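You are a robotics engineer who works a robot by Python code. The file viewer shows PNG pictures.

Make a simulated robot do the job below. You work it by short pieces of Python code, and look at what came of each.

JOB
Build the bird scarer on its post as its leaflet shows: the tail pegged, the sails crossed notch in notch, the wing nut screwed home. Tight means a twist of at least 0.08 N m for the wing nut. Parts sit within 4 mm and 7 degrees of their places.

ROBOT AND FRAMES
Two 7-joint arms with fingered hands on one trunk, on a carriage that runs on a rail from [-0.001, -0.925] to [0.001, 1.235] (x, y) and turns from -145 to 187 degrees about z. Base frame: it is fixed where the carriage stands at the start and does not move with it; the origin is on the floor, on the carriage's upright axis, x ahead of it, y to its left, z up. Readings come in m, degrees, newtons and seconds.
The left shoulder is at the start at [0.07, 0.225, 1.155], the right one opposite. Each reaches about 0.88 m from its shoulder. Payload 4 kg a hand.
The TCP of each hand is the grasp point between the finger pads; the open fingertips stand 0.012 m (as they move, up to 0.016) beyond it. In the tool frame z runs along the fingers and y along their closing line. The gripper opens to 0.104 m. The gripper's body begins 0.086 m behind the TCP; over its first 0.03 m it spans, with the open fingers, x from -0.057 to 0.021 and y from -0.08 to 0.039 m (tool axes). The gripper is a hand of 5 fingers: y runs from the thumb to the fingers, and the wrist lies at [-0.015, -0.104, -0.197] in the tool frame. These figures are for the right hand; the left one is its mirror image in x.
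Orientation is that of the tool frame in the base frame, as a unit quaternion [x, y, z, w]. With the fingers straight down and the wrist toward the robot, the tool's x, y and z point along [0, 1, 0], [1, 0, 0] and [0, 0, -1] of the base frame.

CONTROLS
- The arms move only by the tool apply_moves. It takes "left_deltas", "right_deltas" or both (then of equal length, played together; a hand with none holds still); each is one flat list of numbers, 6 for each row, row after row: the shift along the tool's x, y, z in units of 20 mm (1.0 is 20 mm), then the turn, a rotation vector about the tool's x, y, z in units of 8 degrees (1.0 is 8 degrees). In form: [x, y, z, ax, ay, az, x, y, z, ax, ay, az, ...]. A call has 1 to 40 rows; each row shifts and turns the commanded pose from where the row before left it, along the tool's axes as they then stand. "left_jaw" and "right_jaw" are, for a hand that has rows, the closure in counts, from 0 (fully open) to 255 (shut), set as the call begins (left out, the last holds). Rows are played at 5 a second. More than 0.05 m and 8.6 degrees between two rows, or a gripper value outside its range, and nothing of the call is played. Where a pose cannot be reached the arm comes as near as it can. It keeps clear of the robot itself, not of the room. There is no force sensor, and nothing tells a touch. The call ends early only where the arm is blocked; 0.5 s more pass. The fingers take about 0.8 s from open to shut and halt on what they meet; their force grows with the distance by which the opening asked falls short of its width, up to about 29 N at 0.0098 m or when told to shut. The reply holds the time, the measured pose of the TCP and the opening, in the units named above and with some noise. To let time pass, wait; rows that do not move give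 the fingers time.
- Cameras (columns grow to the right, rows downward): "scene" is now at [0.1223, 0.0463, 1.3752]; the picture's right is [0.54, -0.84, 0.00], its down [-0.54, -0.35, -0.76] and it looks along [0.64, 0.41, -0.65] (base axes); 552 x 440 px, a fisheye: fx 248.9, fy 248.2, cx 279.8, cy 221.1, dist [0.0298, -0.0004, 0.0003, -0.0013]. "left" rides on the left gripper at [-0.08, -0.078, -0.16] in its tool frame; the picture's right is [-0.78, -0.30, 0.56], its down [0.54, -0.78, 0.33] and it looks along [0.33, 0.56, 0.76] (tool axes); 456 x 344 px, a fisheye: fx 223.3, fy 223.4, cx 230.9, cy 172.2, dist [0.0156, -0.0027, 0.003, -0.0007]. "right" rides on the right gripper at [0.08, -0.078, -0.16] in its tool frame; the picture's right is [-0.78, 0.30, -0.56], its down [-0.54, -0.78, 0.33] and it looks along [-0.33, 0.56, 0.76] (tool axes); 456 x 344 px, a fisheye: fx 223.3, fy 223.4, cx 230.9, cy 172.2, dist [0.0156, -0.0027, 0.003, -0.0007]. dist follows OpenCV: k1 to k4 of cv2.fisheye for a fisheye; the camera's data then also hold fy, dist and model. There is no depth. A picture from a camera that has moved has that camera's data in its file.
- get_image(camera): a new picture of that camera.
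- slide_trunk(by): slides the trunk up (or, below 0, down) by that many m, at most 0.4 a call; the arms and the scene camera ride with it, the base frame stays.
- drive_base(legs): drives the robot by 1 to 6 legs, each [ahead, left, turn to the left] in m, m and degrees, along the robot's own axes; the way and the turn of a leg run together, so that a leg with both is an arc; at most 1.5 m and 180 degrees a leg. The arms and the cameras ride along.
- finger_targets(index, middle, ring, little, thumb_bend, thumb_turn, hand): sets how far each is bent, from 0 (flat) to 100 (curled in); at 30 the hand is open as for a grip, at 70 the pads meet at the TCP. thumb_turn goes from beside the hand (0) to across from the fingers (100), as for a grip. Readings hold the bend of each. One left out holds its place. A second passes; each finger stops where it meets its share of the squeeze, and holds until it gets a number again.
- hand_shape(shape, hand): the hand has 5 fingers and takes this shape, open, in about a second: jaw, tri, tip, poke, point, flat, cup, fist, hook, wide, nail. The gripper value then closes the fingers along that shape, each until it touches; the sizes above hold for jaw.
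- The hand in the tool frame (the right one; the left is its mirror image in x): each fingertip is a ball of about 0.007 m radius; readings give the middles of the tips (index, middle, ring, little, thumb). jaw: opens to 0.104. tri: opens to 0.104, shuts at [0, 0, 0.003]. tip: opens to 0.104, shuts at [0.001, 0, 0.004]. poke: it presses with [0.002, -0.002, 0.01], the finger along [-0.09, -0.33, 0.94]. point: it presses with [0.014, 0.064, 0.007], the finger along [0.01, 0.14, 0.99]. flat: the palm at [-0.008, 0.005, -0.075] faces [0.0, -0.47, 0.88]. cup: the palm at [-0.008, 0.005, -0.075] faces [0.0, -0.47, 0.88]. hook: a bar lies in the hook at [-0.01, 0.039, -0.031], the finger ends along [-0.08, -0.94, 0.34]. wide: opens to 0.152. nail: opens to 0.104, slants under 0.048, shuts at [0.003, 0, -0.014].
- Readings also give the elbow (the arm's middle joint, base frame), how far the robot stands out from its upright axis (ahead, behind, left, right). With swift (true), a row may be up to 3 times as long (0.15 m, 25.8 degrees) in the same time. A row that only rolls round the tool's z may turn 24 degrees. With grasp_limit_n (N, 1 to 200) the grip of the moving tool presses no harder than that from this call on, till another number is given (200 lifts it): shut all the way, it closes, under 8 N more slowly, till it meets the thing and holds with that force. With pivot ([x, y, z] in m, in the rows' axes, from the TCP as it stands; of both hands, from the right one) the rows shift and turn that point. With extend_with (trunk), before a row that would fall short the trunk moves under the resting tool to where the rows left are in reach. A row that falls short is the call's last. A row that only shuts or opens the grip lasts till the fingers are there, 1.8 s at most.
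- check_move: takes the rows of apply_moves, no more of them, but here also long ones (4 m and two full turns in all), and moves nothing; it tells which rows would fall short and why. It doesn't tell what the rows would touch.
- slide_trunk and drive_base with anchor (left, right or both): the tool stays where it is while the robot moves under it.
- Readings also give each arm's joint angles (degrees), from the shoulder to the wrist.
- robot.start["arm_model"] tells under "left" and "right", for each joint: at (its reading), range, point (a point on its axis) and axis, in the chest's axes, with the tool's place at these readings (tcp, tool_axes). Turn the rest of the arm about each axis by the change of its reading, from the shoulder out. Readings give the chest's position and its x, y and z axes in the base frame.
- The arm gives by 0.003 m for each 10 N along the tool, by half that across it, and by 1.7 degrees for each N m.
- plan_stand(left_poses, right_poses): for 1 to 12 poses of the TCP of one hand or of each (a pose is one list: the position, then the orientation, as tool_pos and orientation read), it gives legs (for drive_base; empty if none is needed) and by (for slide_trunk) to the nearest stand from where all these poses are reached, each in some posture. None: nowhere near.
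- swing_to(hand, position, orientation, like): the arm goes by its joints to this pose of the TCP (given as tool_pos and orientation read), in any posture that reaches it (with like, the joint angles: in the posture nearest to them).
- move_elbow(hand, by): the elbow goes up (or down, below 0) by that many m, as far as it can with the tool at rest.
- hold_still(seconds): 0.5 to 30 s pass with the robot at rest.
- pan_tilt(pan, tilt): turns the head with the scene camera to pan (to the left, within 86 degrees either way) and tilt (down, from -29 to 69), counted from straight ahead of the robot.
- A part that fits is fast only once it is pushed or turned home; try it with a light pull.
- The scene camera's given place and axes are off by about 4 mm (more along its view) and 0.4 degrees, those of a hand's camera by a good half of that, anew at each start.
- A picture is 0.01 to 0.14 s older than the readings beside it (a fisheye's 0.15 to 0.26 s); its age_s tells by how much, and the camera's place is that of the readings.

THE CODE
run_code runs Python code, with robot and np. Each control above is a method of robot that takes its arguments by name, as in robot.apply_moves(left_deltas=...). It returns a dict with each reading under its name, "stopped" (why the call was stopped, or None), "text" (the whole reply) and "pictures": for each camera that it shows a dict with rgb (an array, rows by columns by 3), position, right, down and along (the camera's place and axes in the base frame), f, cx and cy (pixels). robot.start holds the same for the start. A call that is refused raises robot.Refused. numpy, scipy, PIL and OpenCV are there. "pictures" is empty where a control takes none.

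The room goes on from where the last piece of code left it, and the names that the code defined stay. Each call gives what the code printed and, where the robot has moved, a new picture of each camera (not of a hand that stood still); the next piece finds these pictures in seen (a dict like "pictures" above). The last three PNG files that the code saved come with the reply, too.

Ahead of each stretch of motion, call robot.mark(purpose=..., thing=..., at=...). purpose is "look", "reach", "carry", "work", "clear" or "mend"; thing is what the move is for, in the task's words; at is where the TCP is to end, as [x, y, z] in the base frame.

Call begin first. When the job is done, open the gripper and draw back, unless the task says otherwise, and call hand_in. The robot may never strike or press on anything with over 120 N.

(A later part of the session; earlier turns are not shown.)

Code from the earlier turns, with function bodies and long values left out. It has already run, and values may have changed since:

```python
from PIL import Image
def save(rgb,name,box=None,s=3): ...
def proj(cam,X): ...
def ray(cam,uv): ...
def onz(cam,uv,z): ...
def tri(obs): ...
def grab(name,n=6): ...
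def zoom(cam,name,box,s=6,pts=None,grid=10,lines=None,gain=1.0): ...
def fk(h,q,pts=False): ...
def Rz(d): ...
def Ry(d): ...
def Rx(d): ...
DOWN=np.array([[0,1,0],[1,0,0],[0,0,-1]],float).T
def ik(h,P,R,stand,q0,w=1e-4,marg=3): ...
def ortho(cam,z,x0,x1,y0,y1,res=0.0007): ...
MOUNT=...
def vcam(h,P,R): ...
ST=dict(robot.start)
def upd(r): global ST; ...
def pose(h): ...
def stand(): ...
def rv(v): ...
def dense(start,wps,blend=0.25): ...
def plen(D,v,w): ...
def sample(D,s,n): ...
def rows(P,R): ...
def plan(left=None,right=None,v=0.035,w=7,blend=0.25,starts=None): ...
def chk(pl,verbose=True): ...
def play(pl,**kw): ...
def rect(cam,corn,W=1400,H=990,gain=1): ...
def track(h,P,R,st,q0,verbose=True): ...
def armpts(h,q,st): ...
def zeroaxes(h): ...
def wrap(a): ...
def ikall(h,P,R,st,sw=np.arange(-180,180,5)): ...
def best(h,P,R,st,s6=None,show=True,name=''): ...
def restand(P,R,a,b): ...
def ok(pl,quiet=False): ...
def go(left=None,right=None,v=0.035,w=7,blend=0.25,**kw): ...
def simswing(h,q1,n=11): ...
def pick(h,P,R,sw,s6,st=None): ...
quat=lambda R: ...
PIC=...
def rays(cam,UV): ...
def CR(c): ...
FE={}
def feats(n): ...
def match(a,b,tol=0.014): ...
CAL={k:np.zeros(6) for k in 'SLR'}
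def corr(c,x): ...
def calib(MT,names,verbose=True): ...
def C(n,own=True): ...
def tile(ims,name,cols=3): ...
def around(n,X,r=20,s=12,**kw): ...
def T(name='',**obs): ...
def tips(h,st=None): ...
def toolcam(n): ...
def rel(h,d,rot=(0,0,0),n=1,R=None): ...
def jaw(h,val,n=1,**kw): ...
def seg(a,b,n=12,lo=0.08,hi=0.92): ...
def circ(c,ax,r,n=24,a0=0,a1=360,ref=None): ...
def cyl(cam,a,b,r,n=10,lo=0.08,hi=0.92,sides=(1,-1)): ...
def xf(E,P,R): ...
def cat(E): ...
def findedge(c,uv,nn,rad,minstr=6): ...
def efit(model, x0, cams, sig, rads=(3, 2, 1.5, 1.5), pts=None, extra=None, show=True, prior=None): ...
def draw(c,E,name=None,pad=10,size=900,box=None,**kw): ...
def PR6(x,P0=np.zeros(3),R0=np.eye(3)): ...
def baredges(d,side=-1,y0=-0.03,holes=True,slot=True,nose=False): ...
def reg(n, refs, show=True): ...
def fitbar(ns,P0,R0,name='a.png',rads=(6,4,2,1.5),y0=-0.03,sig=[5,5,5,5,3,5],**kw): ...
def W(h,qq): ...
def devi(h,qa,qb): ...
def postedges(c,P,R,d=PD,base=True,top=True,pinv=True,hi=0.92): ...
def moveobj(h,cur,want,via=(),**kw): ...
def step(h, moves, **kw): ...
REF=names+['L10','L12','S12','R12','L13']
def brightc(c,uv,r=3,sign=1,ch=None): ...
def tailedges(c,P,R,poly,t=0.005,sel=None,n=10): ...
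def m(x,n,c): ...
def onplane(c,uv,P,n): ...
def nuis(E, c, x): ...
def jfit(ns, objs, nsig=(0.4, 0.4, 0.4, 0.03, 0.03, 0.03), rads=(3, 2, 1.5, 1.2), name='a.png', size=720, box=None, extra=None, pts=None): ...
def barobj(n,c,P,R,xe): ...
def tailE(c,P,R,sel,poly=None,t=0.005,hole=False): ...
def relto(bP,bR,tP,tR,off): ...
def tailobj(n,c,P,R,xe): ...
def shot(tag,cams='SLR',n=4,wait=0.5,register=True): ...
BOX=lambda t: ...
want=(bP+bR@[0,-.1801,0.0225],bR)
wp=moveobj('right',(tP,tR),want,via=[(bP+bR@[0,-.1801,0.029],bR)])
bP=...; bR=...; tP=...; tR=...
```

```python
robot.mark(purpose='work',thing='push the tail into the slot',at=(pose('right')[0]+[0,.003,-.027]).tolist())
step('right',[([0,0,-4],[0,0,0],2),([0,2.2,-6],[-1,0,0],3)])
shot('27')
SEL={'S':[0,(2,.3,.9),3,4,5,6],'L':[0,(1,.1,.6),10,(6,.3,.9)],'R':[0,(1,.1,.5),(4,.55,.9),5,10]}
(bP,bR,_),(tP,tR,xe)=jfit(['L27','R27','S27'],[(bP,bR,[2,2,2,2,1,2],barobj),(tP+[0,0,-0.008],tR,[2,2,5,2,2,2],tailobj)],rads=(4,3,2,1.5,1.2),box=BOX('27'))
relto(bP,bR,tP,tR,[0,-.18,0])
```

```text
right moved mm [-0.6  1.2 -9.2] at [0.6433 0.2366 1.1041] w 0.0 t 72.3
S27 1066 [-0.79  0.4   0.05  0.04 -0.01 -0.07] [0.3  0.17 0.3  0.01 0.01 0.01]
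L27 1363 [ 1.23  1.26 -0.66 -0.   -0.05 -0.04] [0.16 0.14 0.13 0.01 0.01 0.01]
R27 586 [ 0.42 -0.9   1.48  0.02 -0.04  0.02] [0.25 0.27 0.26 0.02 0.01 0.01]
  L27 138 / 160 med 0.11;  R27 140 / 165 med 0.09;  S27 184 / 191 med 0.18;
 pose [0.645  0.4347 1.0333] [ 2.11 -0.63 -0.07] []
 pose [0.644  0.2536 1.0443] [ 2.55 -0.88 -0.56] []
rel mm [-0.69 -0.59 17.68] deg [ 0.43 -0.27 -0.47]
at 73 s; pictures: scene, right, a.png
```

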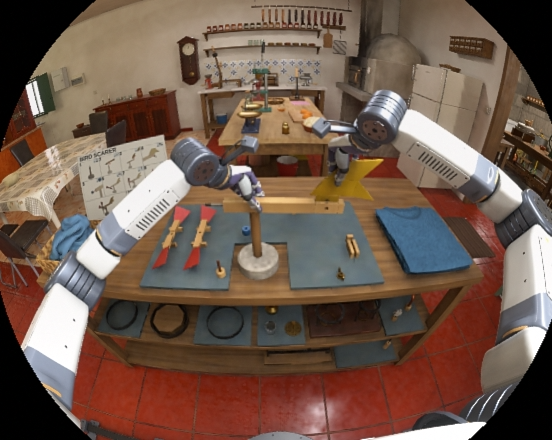

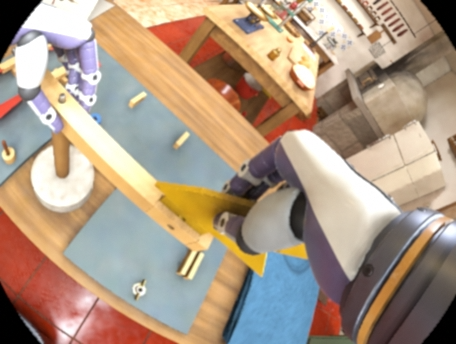

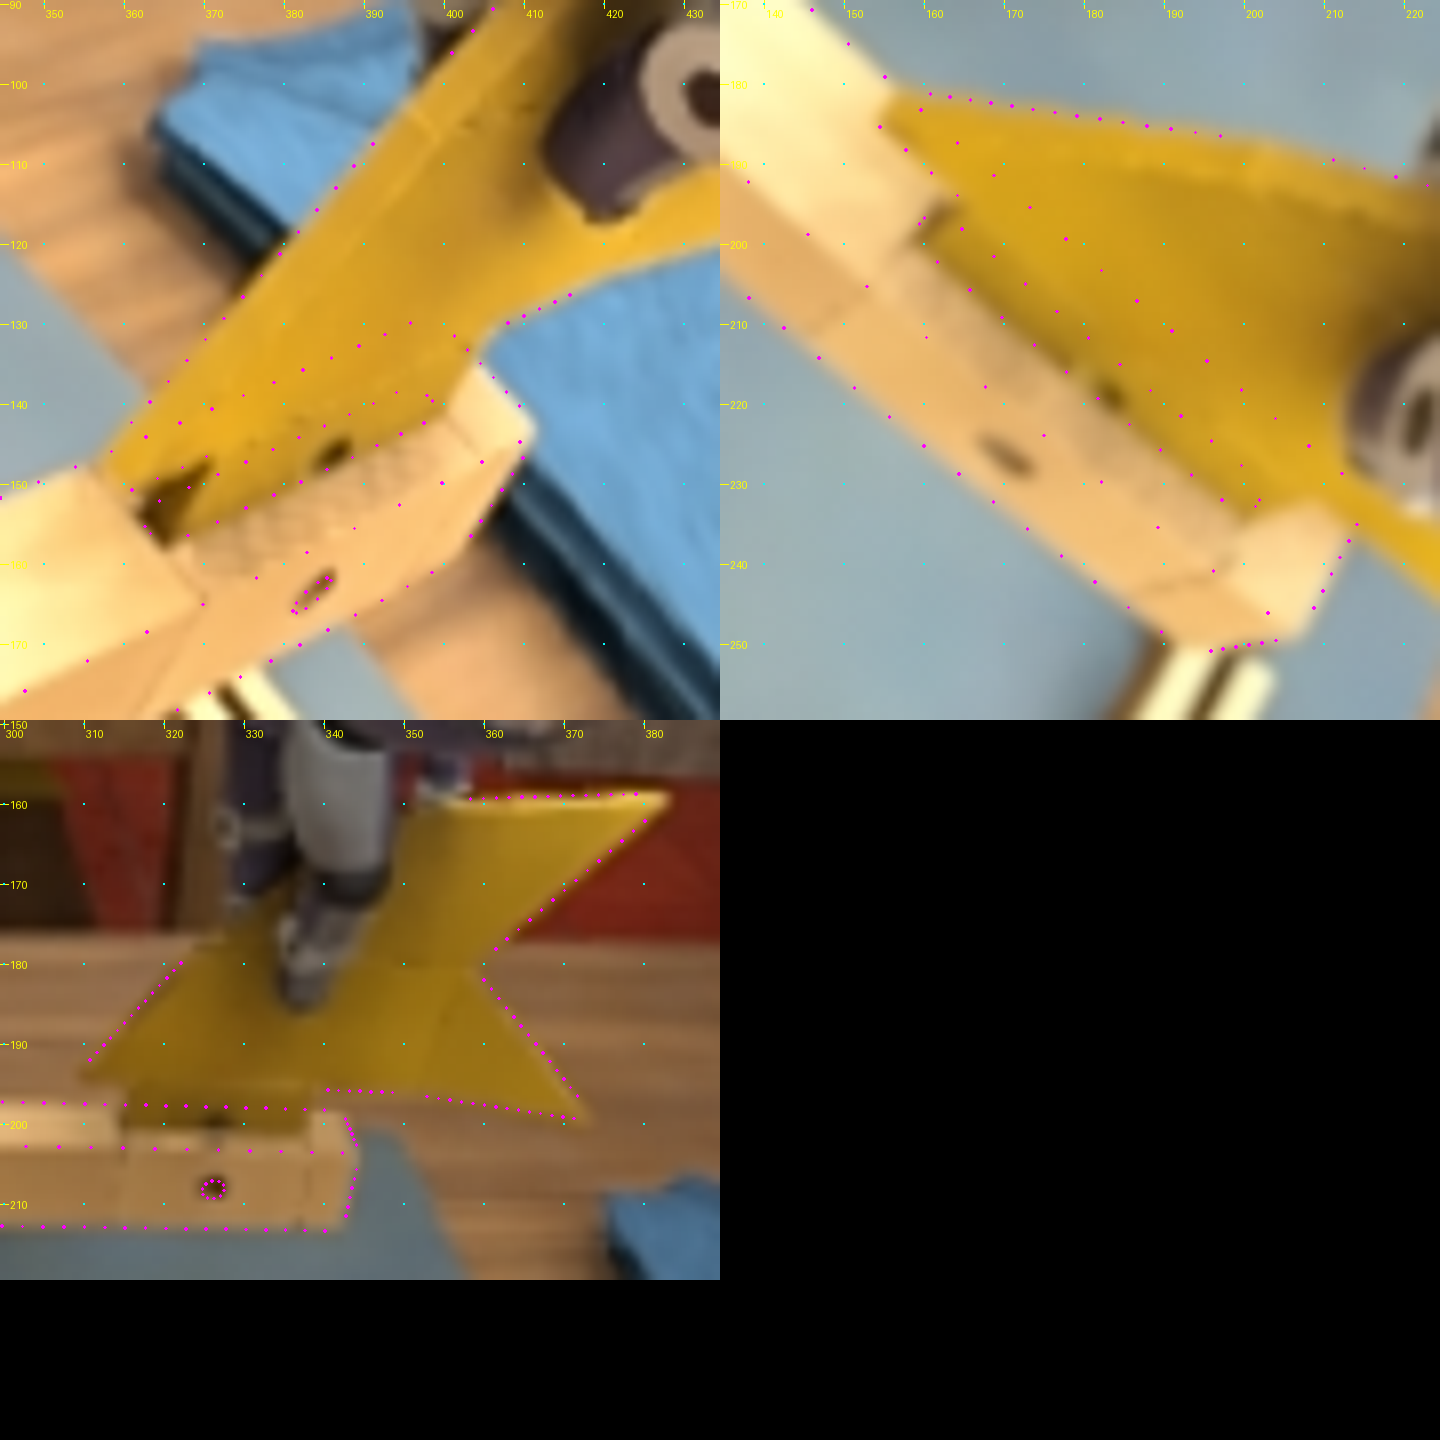

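```python
step('right',[([0.2,1.1,-15],[-0.3,0,0],4),([0,0.2,-4.5],[0,0,0],3)])
shot('28')
SEL={'S':[0,(2,.3,.9),3,4,5],'L':[0,(1,.1,.6)],'R':[0,(1,.1,.5),(4,.55,.9),5]}
def barobj(n,c,P,R,xe):
    side=np.sign((R.T@(c['position']-P))[0]);w,h=.0122,.0151
    E=[seg([-side*w,-.03,h],[-side*w,-.125,h],20),seg([side*w,-.03,-h],[side*w,-.225,-h],30,0,.97),seg([side*w,-.03,h],[side*w,-.225,h],20,0,.97),seg([side*w,-.225,h],[side*w,-.225,-h],6,.2,.8)]
    if n[0]=='S': E+=[seg([side*w,.075,h],[side*w,.075,-h],6,.2,.8)]
    return xf(E+[circ([side*.012,-.18,0],[1,0,0],.0033,10)],P,R)
(bP,bR,_),(tP,tR,xe)=jfit(['L28','R28','S28'],[(bP,bR,[2,2,2,2,1,2],barobj),(bP+bR@[0,-.18,0],bR,[2,2,5,2,2,2],tailobj)],rads=(4,3,2,1.5,1.2),box=BOX('28'))
relto(bP,bR,tP,tR,[0,-.18,0])
```

```text
right moved mm [  1.1   1.1 -17.2] at [0.6444 0.2377 1.0871] w 0.0 t 74.5
S28 1031 [-0.82  0.28 -0.47  0.03  0.01 -0.06] [0.31 0.17 0.28 0.01 0.01 0.01]
L28 1417 [ 1.05  1.24 -0.49  0.   -0.03 -0.03] [0.16 0.14 0.13 0.01 0.01 0.01]
R28 680 [-0.8  -1.83  1.17 -0.01  0.04 -0.1 ] [0.22 0.24 0.28 0.02 0.01 0.01]
  L28 110 / 111 med 0.13;  R28 129 / 131 med 0.18;  S28 158 / 162 med 0.18;
 pose [0.645  0.4352 1.0333] [ 1.96 -0.31 -0.1 ] []
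 pose [0.6447 0.2545 1.0264] [ 2.87 -0.87 -0.49] []
rel mm [-0.09 -0.86 -0.68] deg [ 0.91 -0.57 -0.37]
at 75 s; pictures: scene, right, a.png
```

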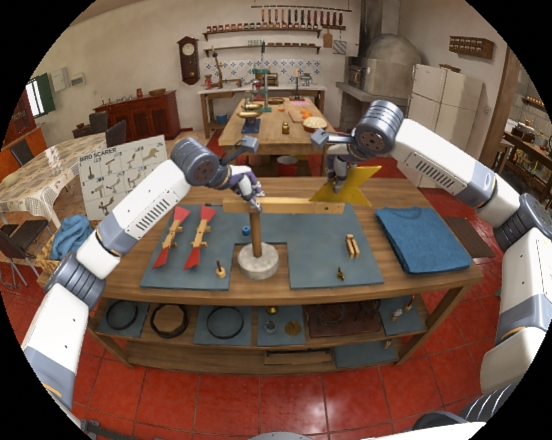

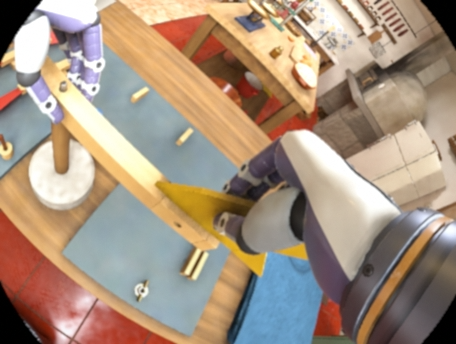

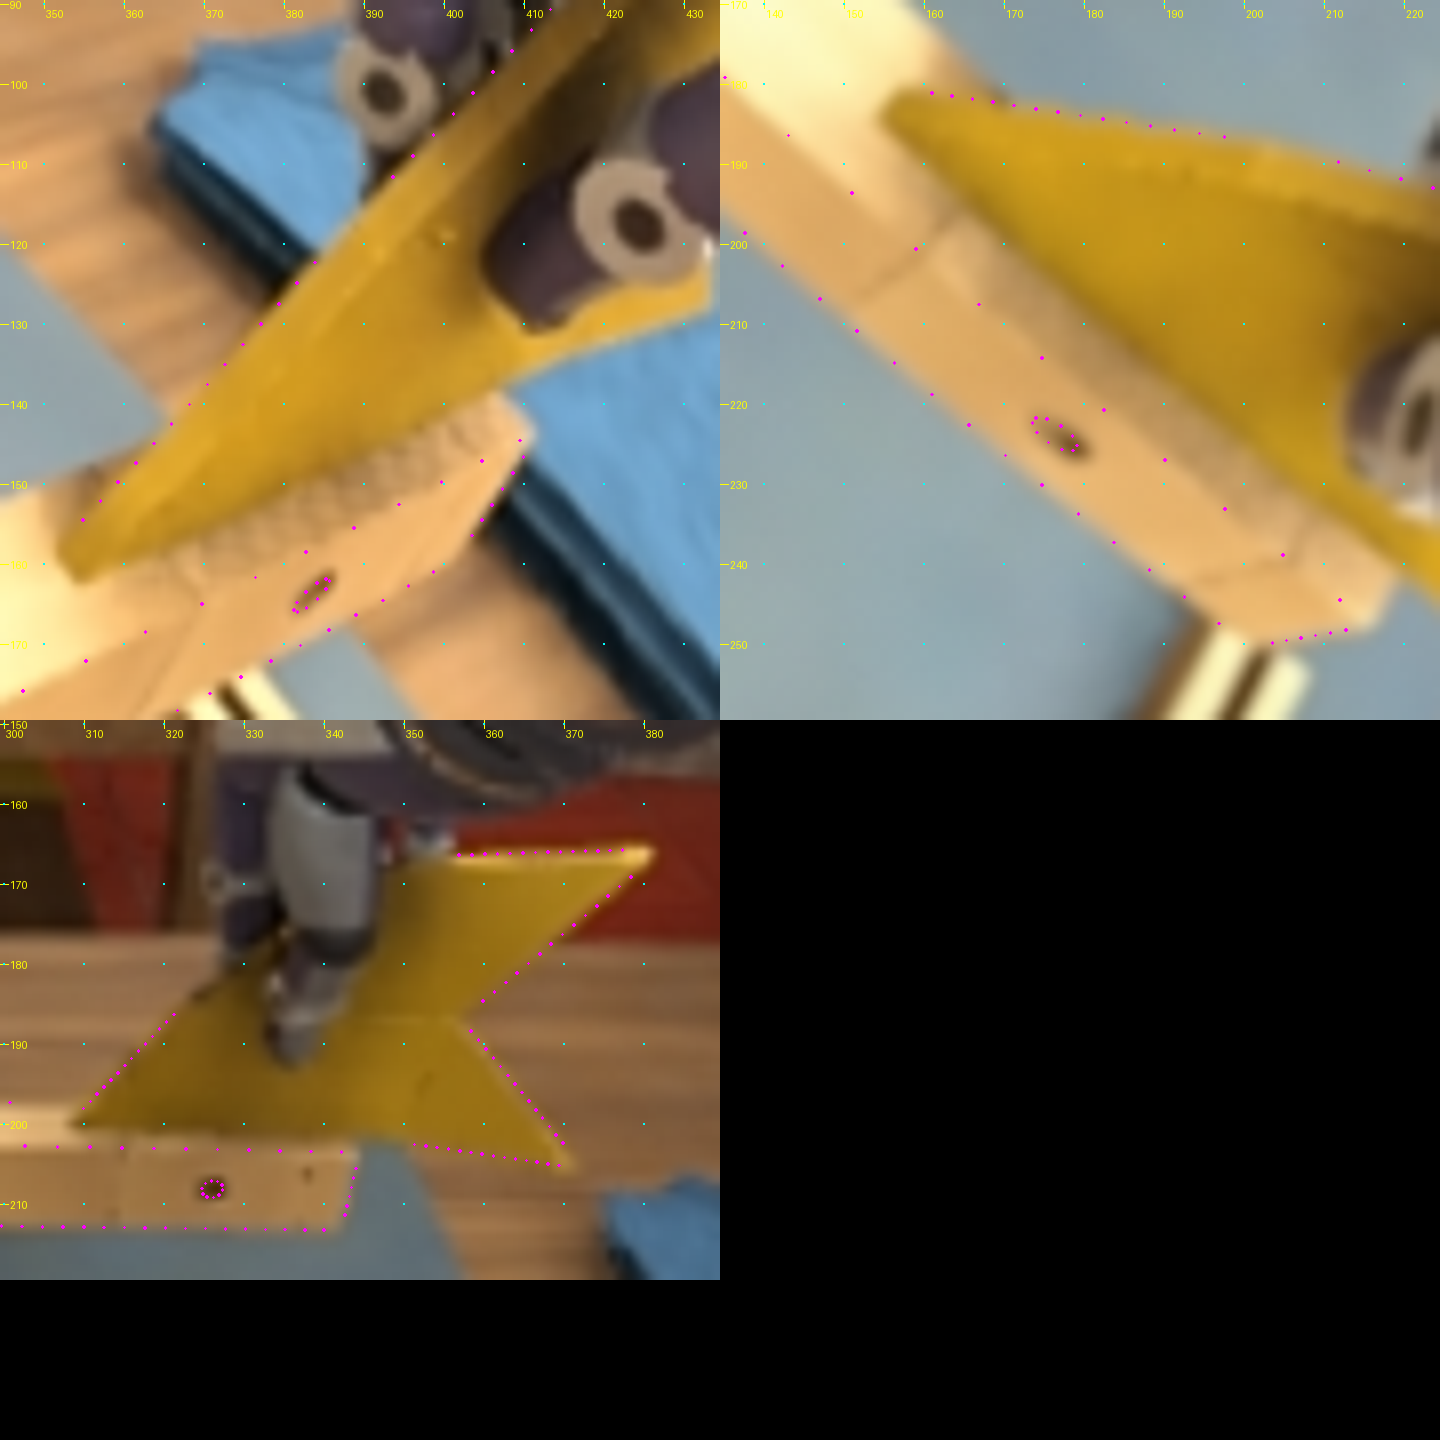

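```python
pg=np.array([0.5938,0.5416,0.87])
ns=['L2','L5','L10','L28','R17','S1']
tile([around(n,pg,r=20,s=12,grid=5) for n in ns],'a.png',3)
Image.fromarray(rect(C('L5'),np.array([[1.155,0.8671,1.0759],[1.02,1.27,1.076],[0.873,1.213,0.824],[1.008,0.81,0.824]]),gain=0.9)).save('b.png')
Image.fromarray(rect(C('L28'),np.array([[1.155,0.8671,1.0759],[1.02,1.27,1.076],[0.873,1.213,0.824],[1.008,0.81,0.824]]),gain=0.9)).save('c.png')
```

```text
at 75 s; pictures: a.png, b.png, c.png
```

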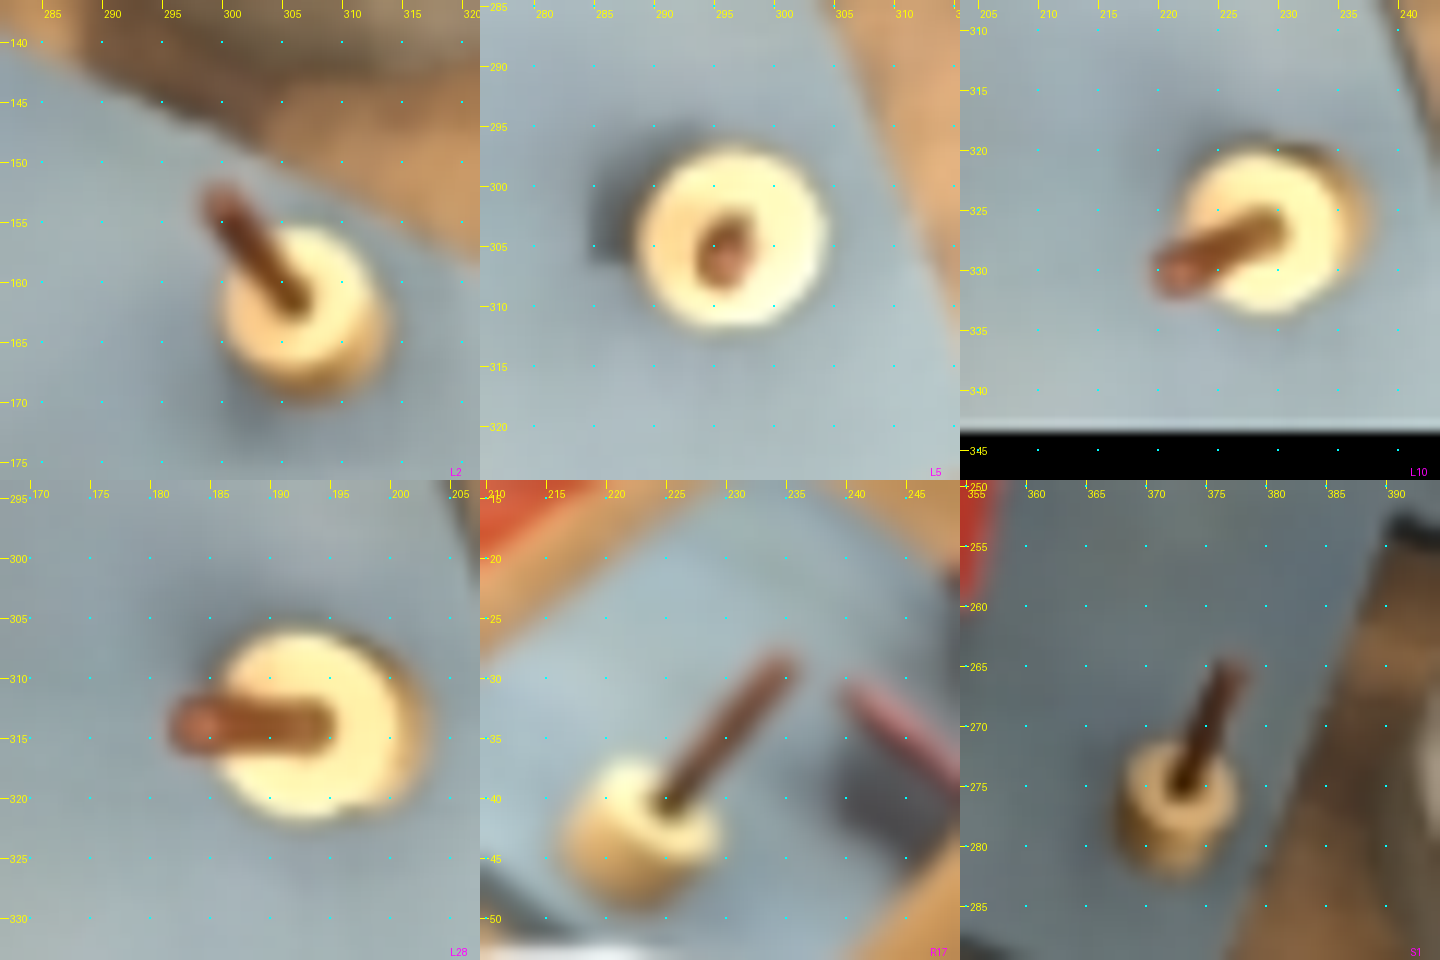

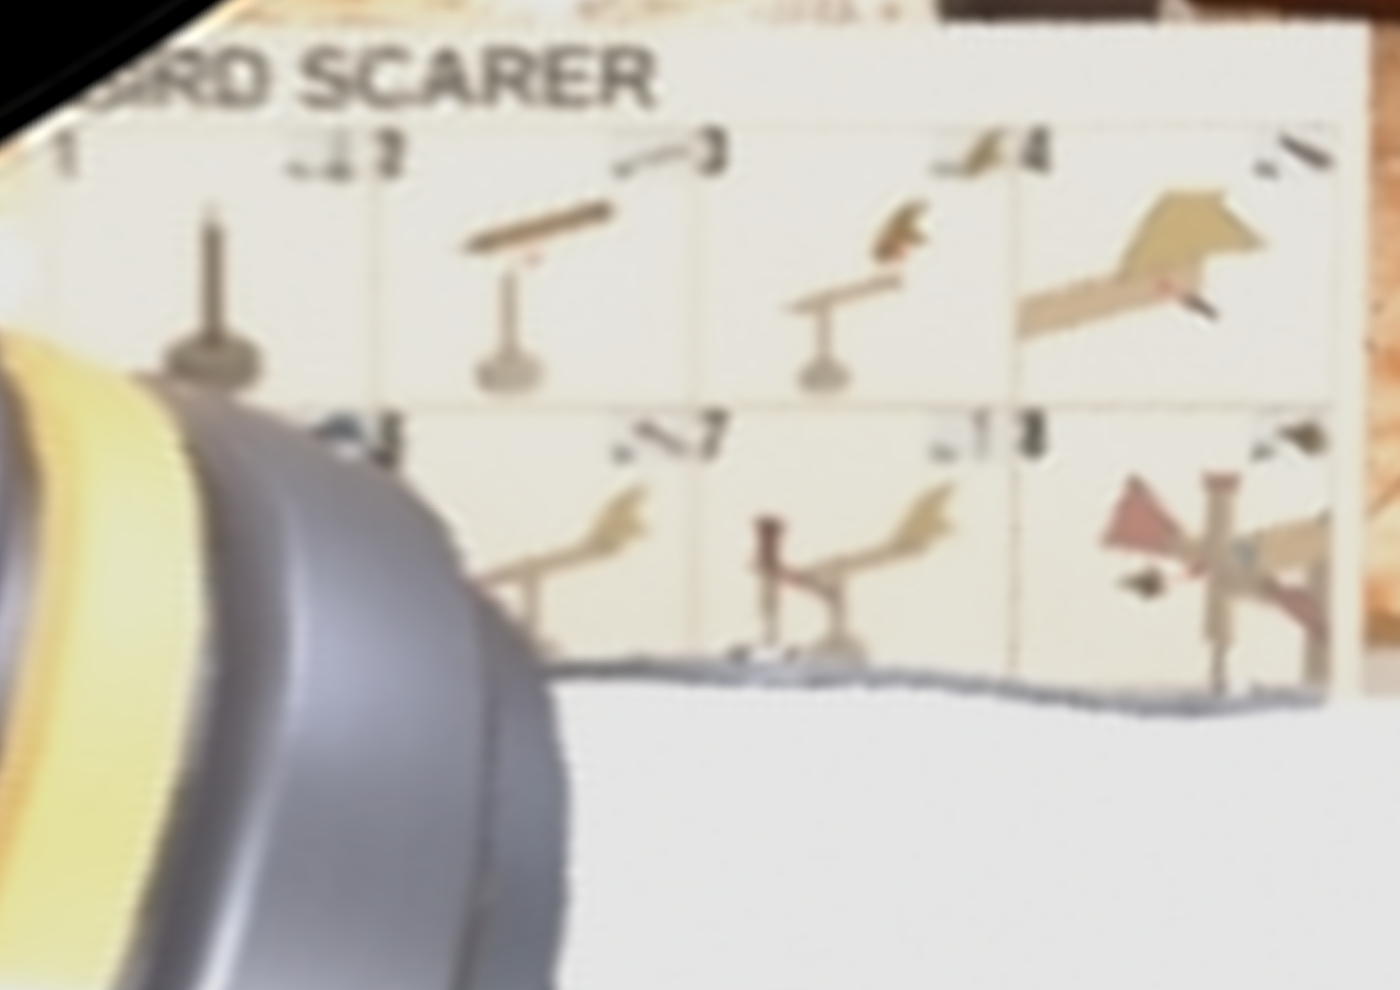

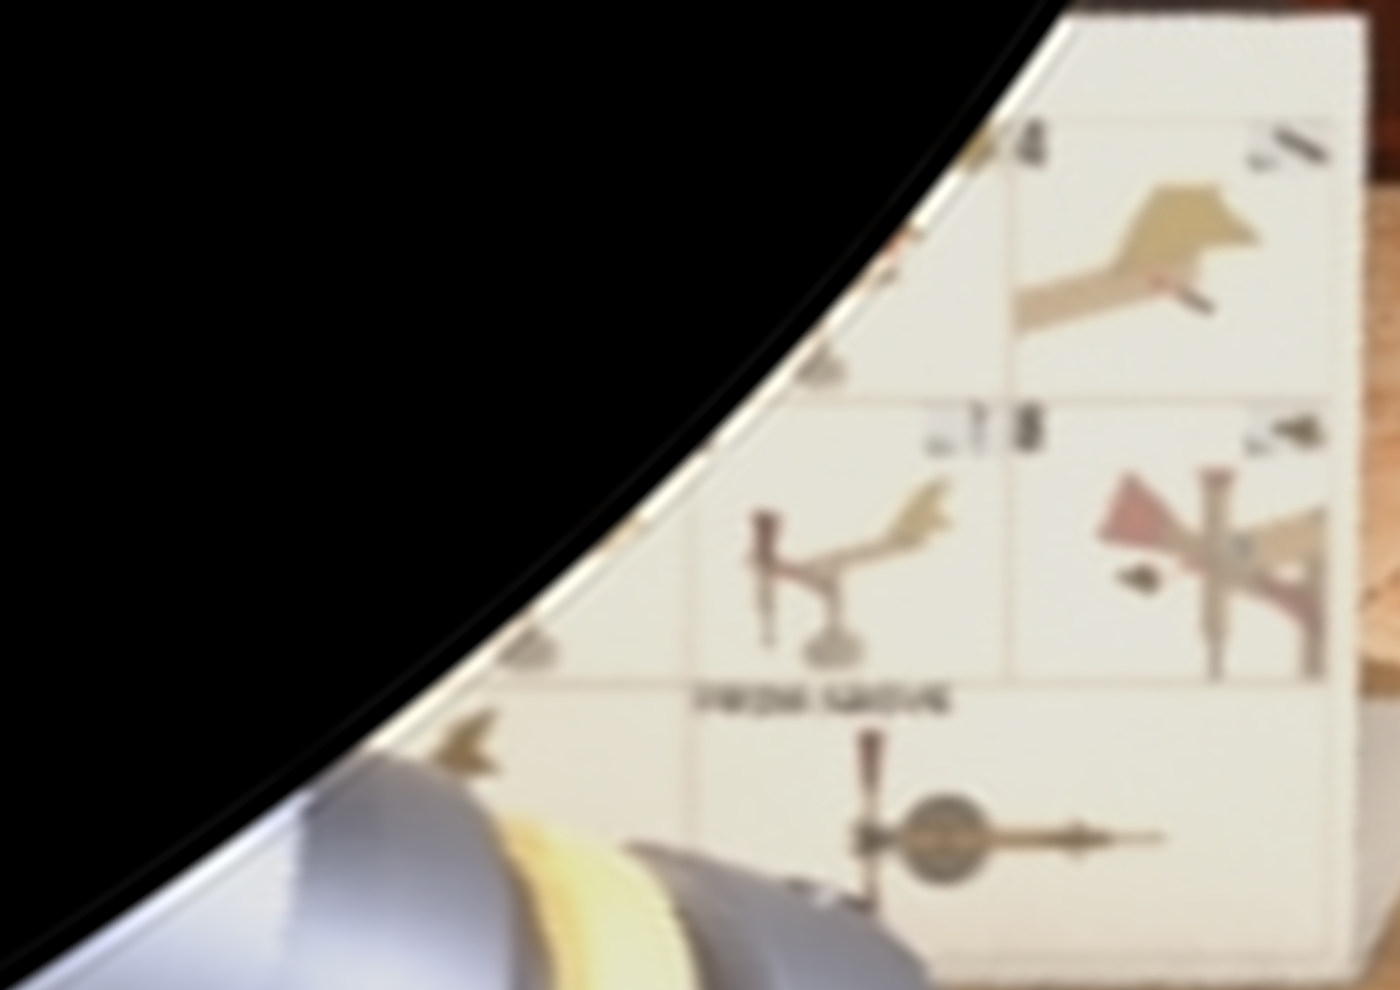

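```python
ptip=T('peg top',L2=(300,153.6),L5=(295.7,306.2),L10=(221.7,330),L28=(184,314),R17=(234.3,29.3),S1=(376.8,266))
pbase=T('holder top',L2=(306.2,161.6),L5=(296.5,304.2),L10=(228.9,326.8),L28=(193,314),R17=(225,40.8),S1=(373,275))
def frame(z,y):
    z=np.array(z,float);z/=np.linalg.norm(z);y=np.array(y,float);y-=z*(y@z);y/=np.linalg.norm(y);return np.stack([np.cross(y,z),y,z],1)
for roll in (0,30,60,90,120):
    R=frame([1,0,0],Rx(roll)@[0,0,1]);best('left',[0.60,0.255,1.027],R,stand(),None,name=f'roll {roll} wrist {np.round(np.array([0.60,0.255,1.027])+R@[.015,-.104,-.197],2)}')
robot.mark(purpose='clear',thing='body',at=[0.52,0.52,1.02])
upd(robot.apply_moves(left_deltas=[0.]*12,right_deltas=rel('right',[0,0,0.0015],n=2).ravel().tolist(),left_jaw=120))
P,R=pose('left');RP=Rz(10)@DOWN
go(left=[(P+[0,0.012,0.055],R),([0.54,0.49,1.09],Rx(-15)@DOWN),([0.51,0.535,0.98],RP)],v=0.025)
upd(robot.hand_shape(shape='tri',hand='left'));print(ST['left_fingertips'],ST['left_bend'])
shot('29',wait=0)
```

```text
peg top [0.5935 0.5414 0.8863] [[0.2, 0.3], [0.1, 0.2], [-0.2, -0.2], [0.1, 0.0], [0.2, 0.1], [0.4, -0.1]]
holder top [0.5931 0.541  0.8473] [[-0.2, -0.3], [0.0, 0.3], [-0.3, -0.2], [-0.2, 0.1], [-0.4, 0.2], [0.3, 0.1]]
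left roll 0 wrist [0.4  0.27 0.92] margin 14 sw 55 [ 49.  -9. -84.  73. -80. -78. 100.] elbow [0.3  0.57 0.94] sw range 0 125
left roll 30 wrist [0.4  0.32 0.94] margin 22 sw 55 [ 49.  -1. -81.  85. -77. -58.  71.] elbow [0.31 0.63 0.94] sw range -10 125
left roll 60 wrist [0.4  0.35 0.99] margin 28 sw 60 [ 54.   5. -81.  94. -53. -45.  32.] elbow [0.32 0.66 0.96] sw range -10 125
left roll 90 wrist [0.4  0.36 1.04] margin 29 sw 65 [ 62.   6. -81.  99. -18. -46. -13.] elbow [0.34 0.67 1.  ] sw range -5 125
left roll 120 wrist [0.4  0.34 1.09] margin 25 sw 70 [ 70.   2. -81.  98.   8. -60. -48.] elbow [0.36 0.65 1.04] sw range 5 125
left at [0.508  0.5358 0.98  ] err mm [-2.   0.8  0. ] deg [-0.   0.   0.1] w 0.0552 q [  76.   34.  -69.  119.   48. -101.   77.]
[[-0.0085, 0.0571, 0.0029], [0.0078, 0.0583, 0.0047], [0.0254, -0.0074, -0.053], [0.0366, -0.0087, -0.0568], [0.0008, -0.0591, 0.0019]] [31.0, 30.0, 94.0, 93.0, 33.0, 97.0]
S29 1110 [-0.64  0.09 -0.28  0.02  0.   -0.06] [0.33 0.16 0.27 0.01 0.01 0.01]
L29 1030 [-0.37  0.48 -0.72  0.12  0.05 -0.02] [0.17 0.16 0.2  0.01 0.01 0.01]
R29 651 [-0.   -1.44  0.54 -0.04  0.03  0.05] [0.21 0.26 0.26 0.02 0.01 0.01]
at 82 s; pictures: scene, left
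```

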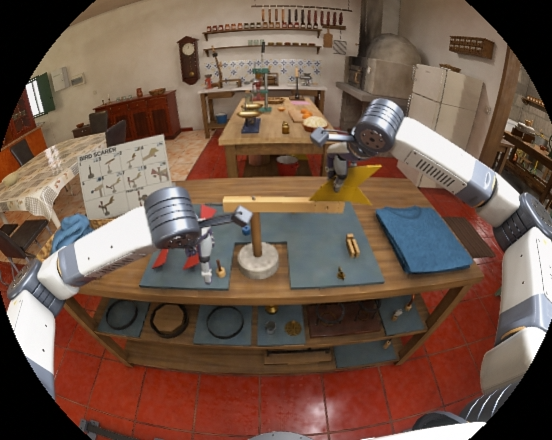

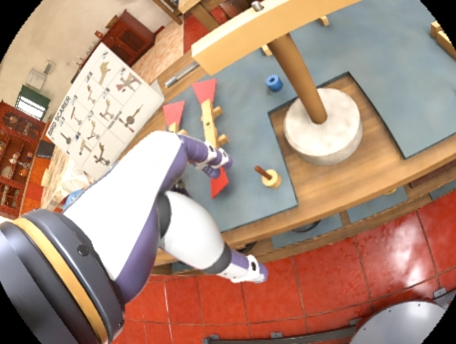

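```python
corn2=np.array([[1.155,0.8671,1.0759],[1.02,1.27,1.076],[0.873,1.213,0.824],[1.008,0.81,0.824]])
Image.fromarray(rect(C('L29'),corn2,gain=0.9)).save('a.png')
robot.mark(purpose='reach',thing='peg',at=[0.594,0.541,0.883])
go(left=[([0.57,0.54,0.92],RP),([0.594,0.5412,0.903],RP)],v=0.02,blend=0.15,left_jaw=195)
shot('30','L');print(np.round(np.array(ST['left_fingertips'])*1000,1))
def ctool(n):
    # tool pose from a registered hand picture
    c=C(n);h='left' if n[0]=='L' else 'right';p,M=MOUNT[h];x=CAL[n[0]];Mt=M@rv(x[3:]);pt=p+M@x[:3]*1e-3
    U,_,V=np.linalg.svd(CR(c)@Mt.T);R=U@V;return c['position']-R@pt,R
P,R=ctool('L30');print(P,pose('left')[0],'peg top in tool',R.T@(ptip-P))
c=C('L30');ft=P+np.array(ST['left_fingertips'])@R.T
E=[circ(f,f-c['position'],0.007,24) for f in ft[[0,1,4]]]+cyl(c,pbase,ptip,0.003)+[circ(ptip,[0,0,1],.003,10)]
draw(c,E,'b.png',pad=15,size=1000)
```

```text
left at [0.5963 0.5411 0.9019] err mm [ 2.3 -0.1 -1.1] deg [0.1 0.2 0.1] w 0.023 q [ 71.  30. -74. 100.  40. -85.  69.]
L30 427 [ 0.19  1.45  1.09  0.03  0.02 -0.  ] [0.26 0.21 0.24 0.03 0.02 0.02]
[[ -7.6  19.7   4.5]
 [  8.3  19.6   4.8]
 [ 25.3  -6.9 -56.1]
 [ 36.6  -8.2 -62.5]
 [ -0.3 -20.    2.8]]
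[0.5962 0.5406 0.9014] [0.5961 0.5411 0.902 ] peg top in tool [ 0.0013 -0.0025  0.0151]
at 84 s; pictures: scene, left, a.png, b.png
```

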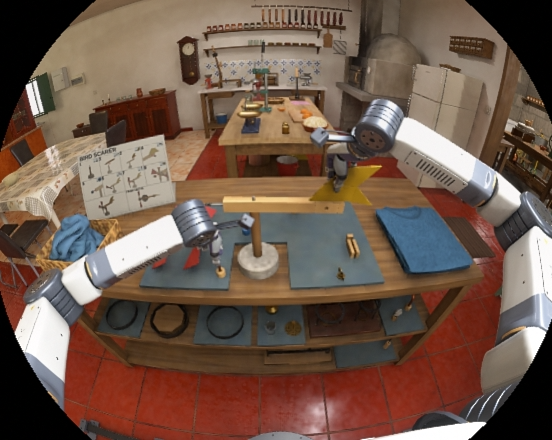

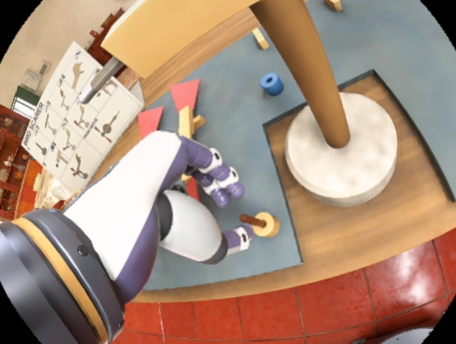

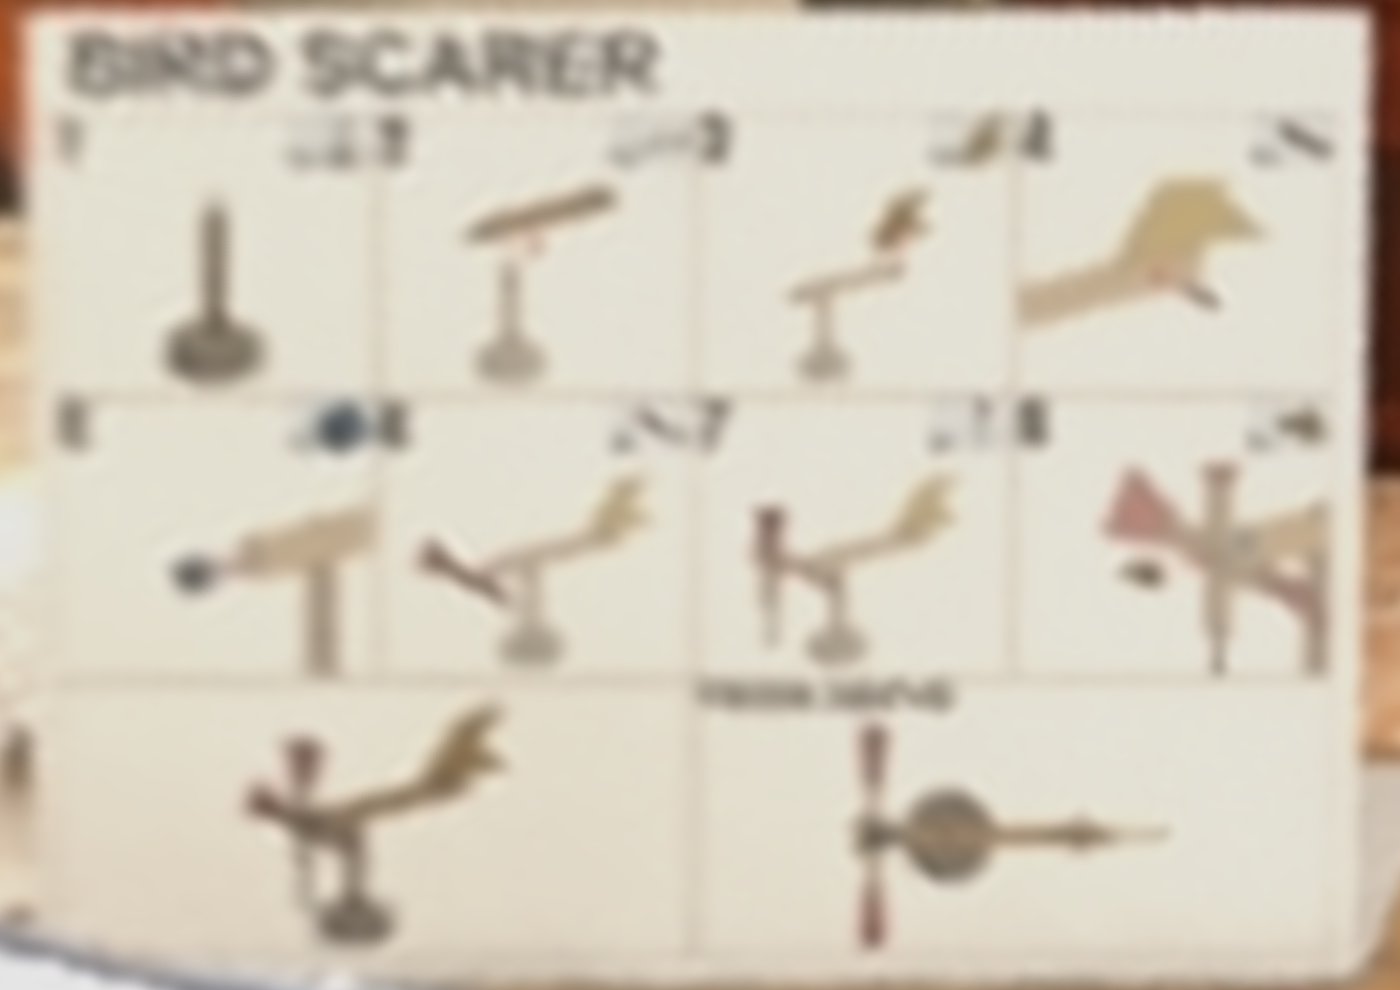

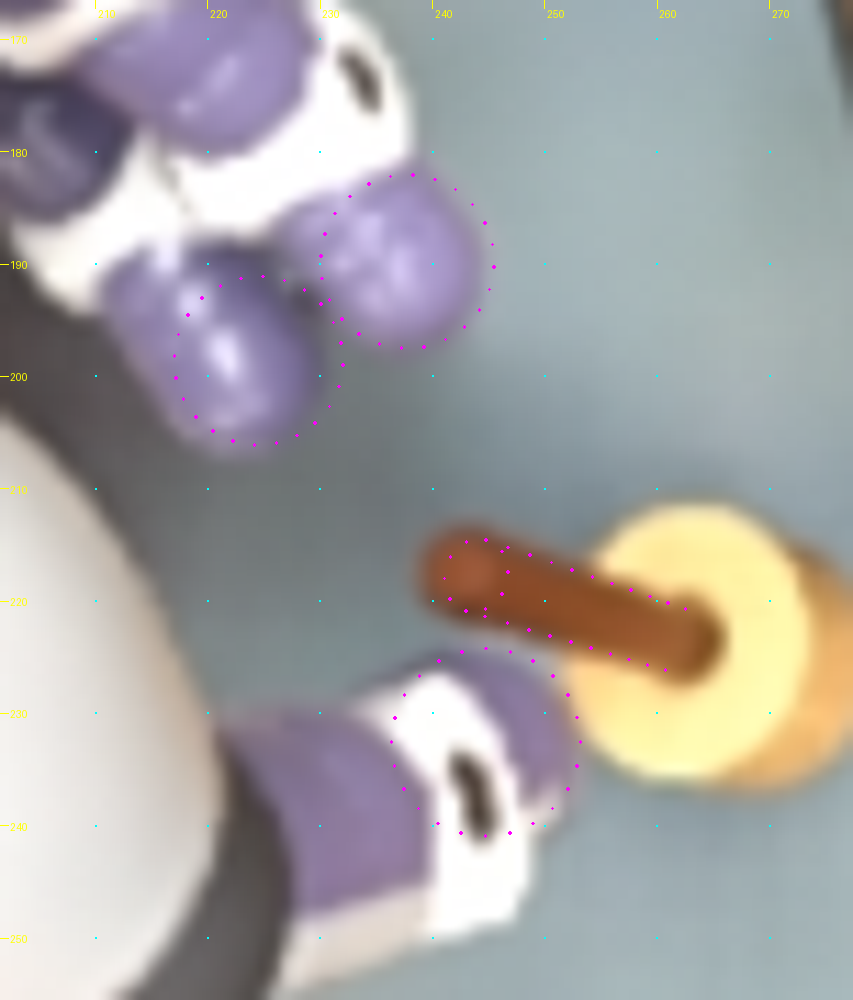

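```python
def tstep(h,moves,**kw):
    R=pose(h)[1];return step(h,[(R@np.array(d,float),R@np.array(r,float),n) for d,r,n in moves],**kw)
tstep('left',[([1.5,-3,4],[0,0,0],2),([0,0,15],[0,0,0],3)])
shot('31','L');P,R=ctool('L31');print('peg top in tool',R.T@(ptip-P))
jaw('left',255,grasp_limit_n=18)
shot('32','L')
tile([zoom(C(n),None,(205,175,285,255),9) for n in ('L31','L32')],'a.png',2)
```

```text
left moved mm [ -4.6   0.2 -18.5] at [0.5915 0.5413 0.8835] w 0.0226 t 85.5
L31 521 [-0.38 -0.28 -0.52  0.1  -0.04 -0.02] [0.26 0.18 0.26 0.02 0.02 0.02]
peg top in tool [ 0.0001  0.0017 -0.0033]
left width 0.0001 [71.0, 71.0, 96.0, 97.0, 71.0, 100.0] [[-6.9, -0.4, 3.8], [9.1, 5.6, 3.2], [24.8, -6.8, -56.7], [35.4, -7.7, -63.0], [1.1, -2.9, 1.7]]
L32 476 [ 0.59  1.82 -1.59  0.02  0.   -0.08] [0.28 0.21 0.3  0.03 0.02 0.02]
at 88 s; pictures: scene, left, a.png
```

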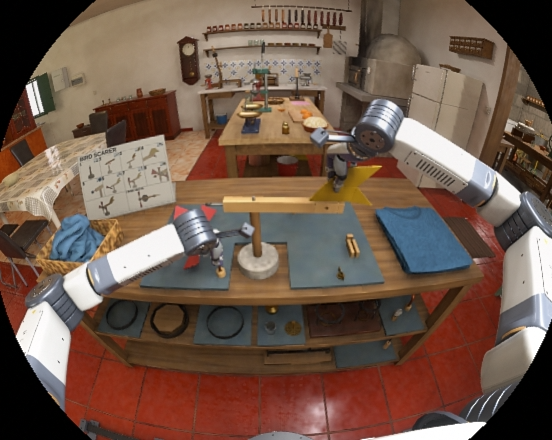

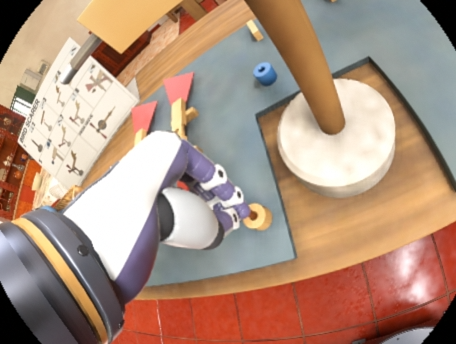

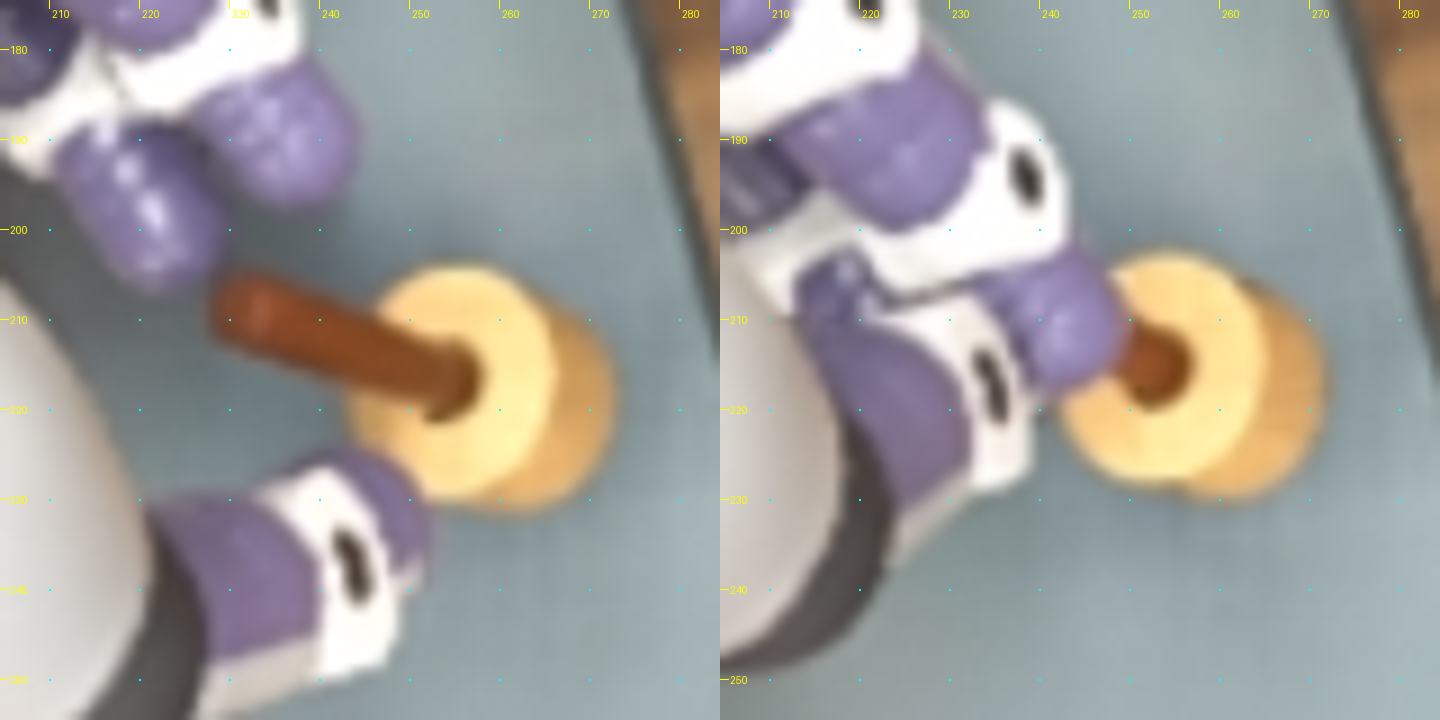

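```python
P,R=ctool('L32');c=C('L32');ft=P+np.array(ST['left_fingertips'])@R.T;print('peg top in tool',R.T@(ptip-P),ST['left_fingertips'])
E=[circ(f,f-c['position'],0.007,24) for f in ft[[0,1,4]]]+cyl(c,pbase,ptip,0.0035)+[circ(ptip,[0,0,1],.0035,10)]
shot('32','SR',wait=0)
tile([draw(c,E,pad=15,size=700),around('S32',ptip,r=20,s=17,pts=[ptip,pbase]),around('R32',ptip,r=20,s=17,pts=[ptip,pbase])],'a.png',2)
```

```text
peg top in tool [ 0.0007  0.0036 -0.0032] [[-0.0071, -0.0024, 0.0018], [0.0085, 0.0016, 0.002], [0.0247, -0.007, -0.0615], [0.0358, -0.0082, -0.0672], [0.0009, 0.0004, 0.0008]]
S32 1268 [-0.64  0.73 -0.64  0.06 -0.   -0.06] [0.32 0.15 0.26 0.01 0.01 0.01]
R32 600 [-0.36 -1.76  1.15 -0.03  0.06  0.01] [0.21 0.26 0.29 0.02 0.01 0.01]
at 88 s; pictures: a.png
```

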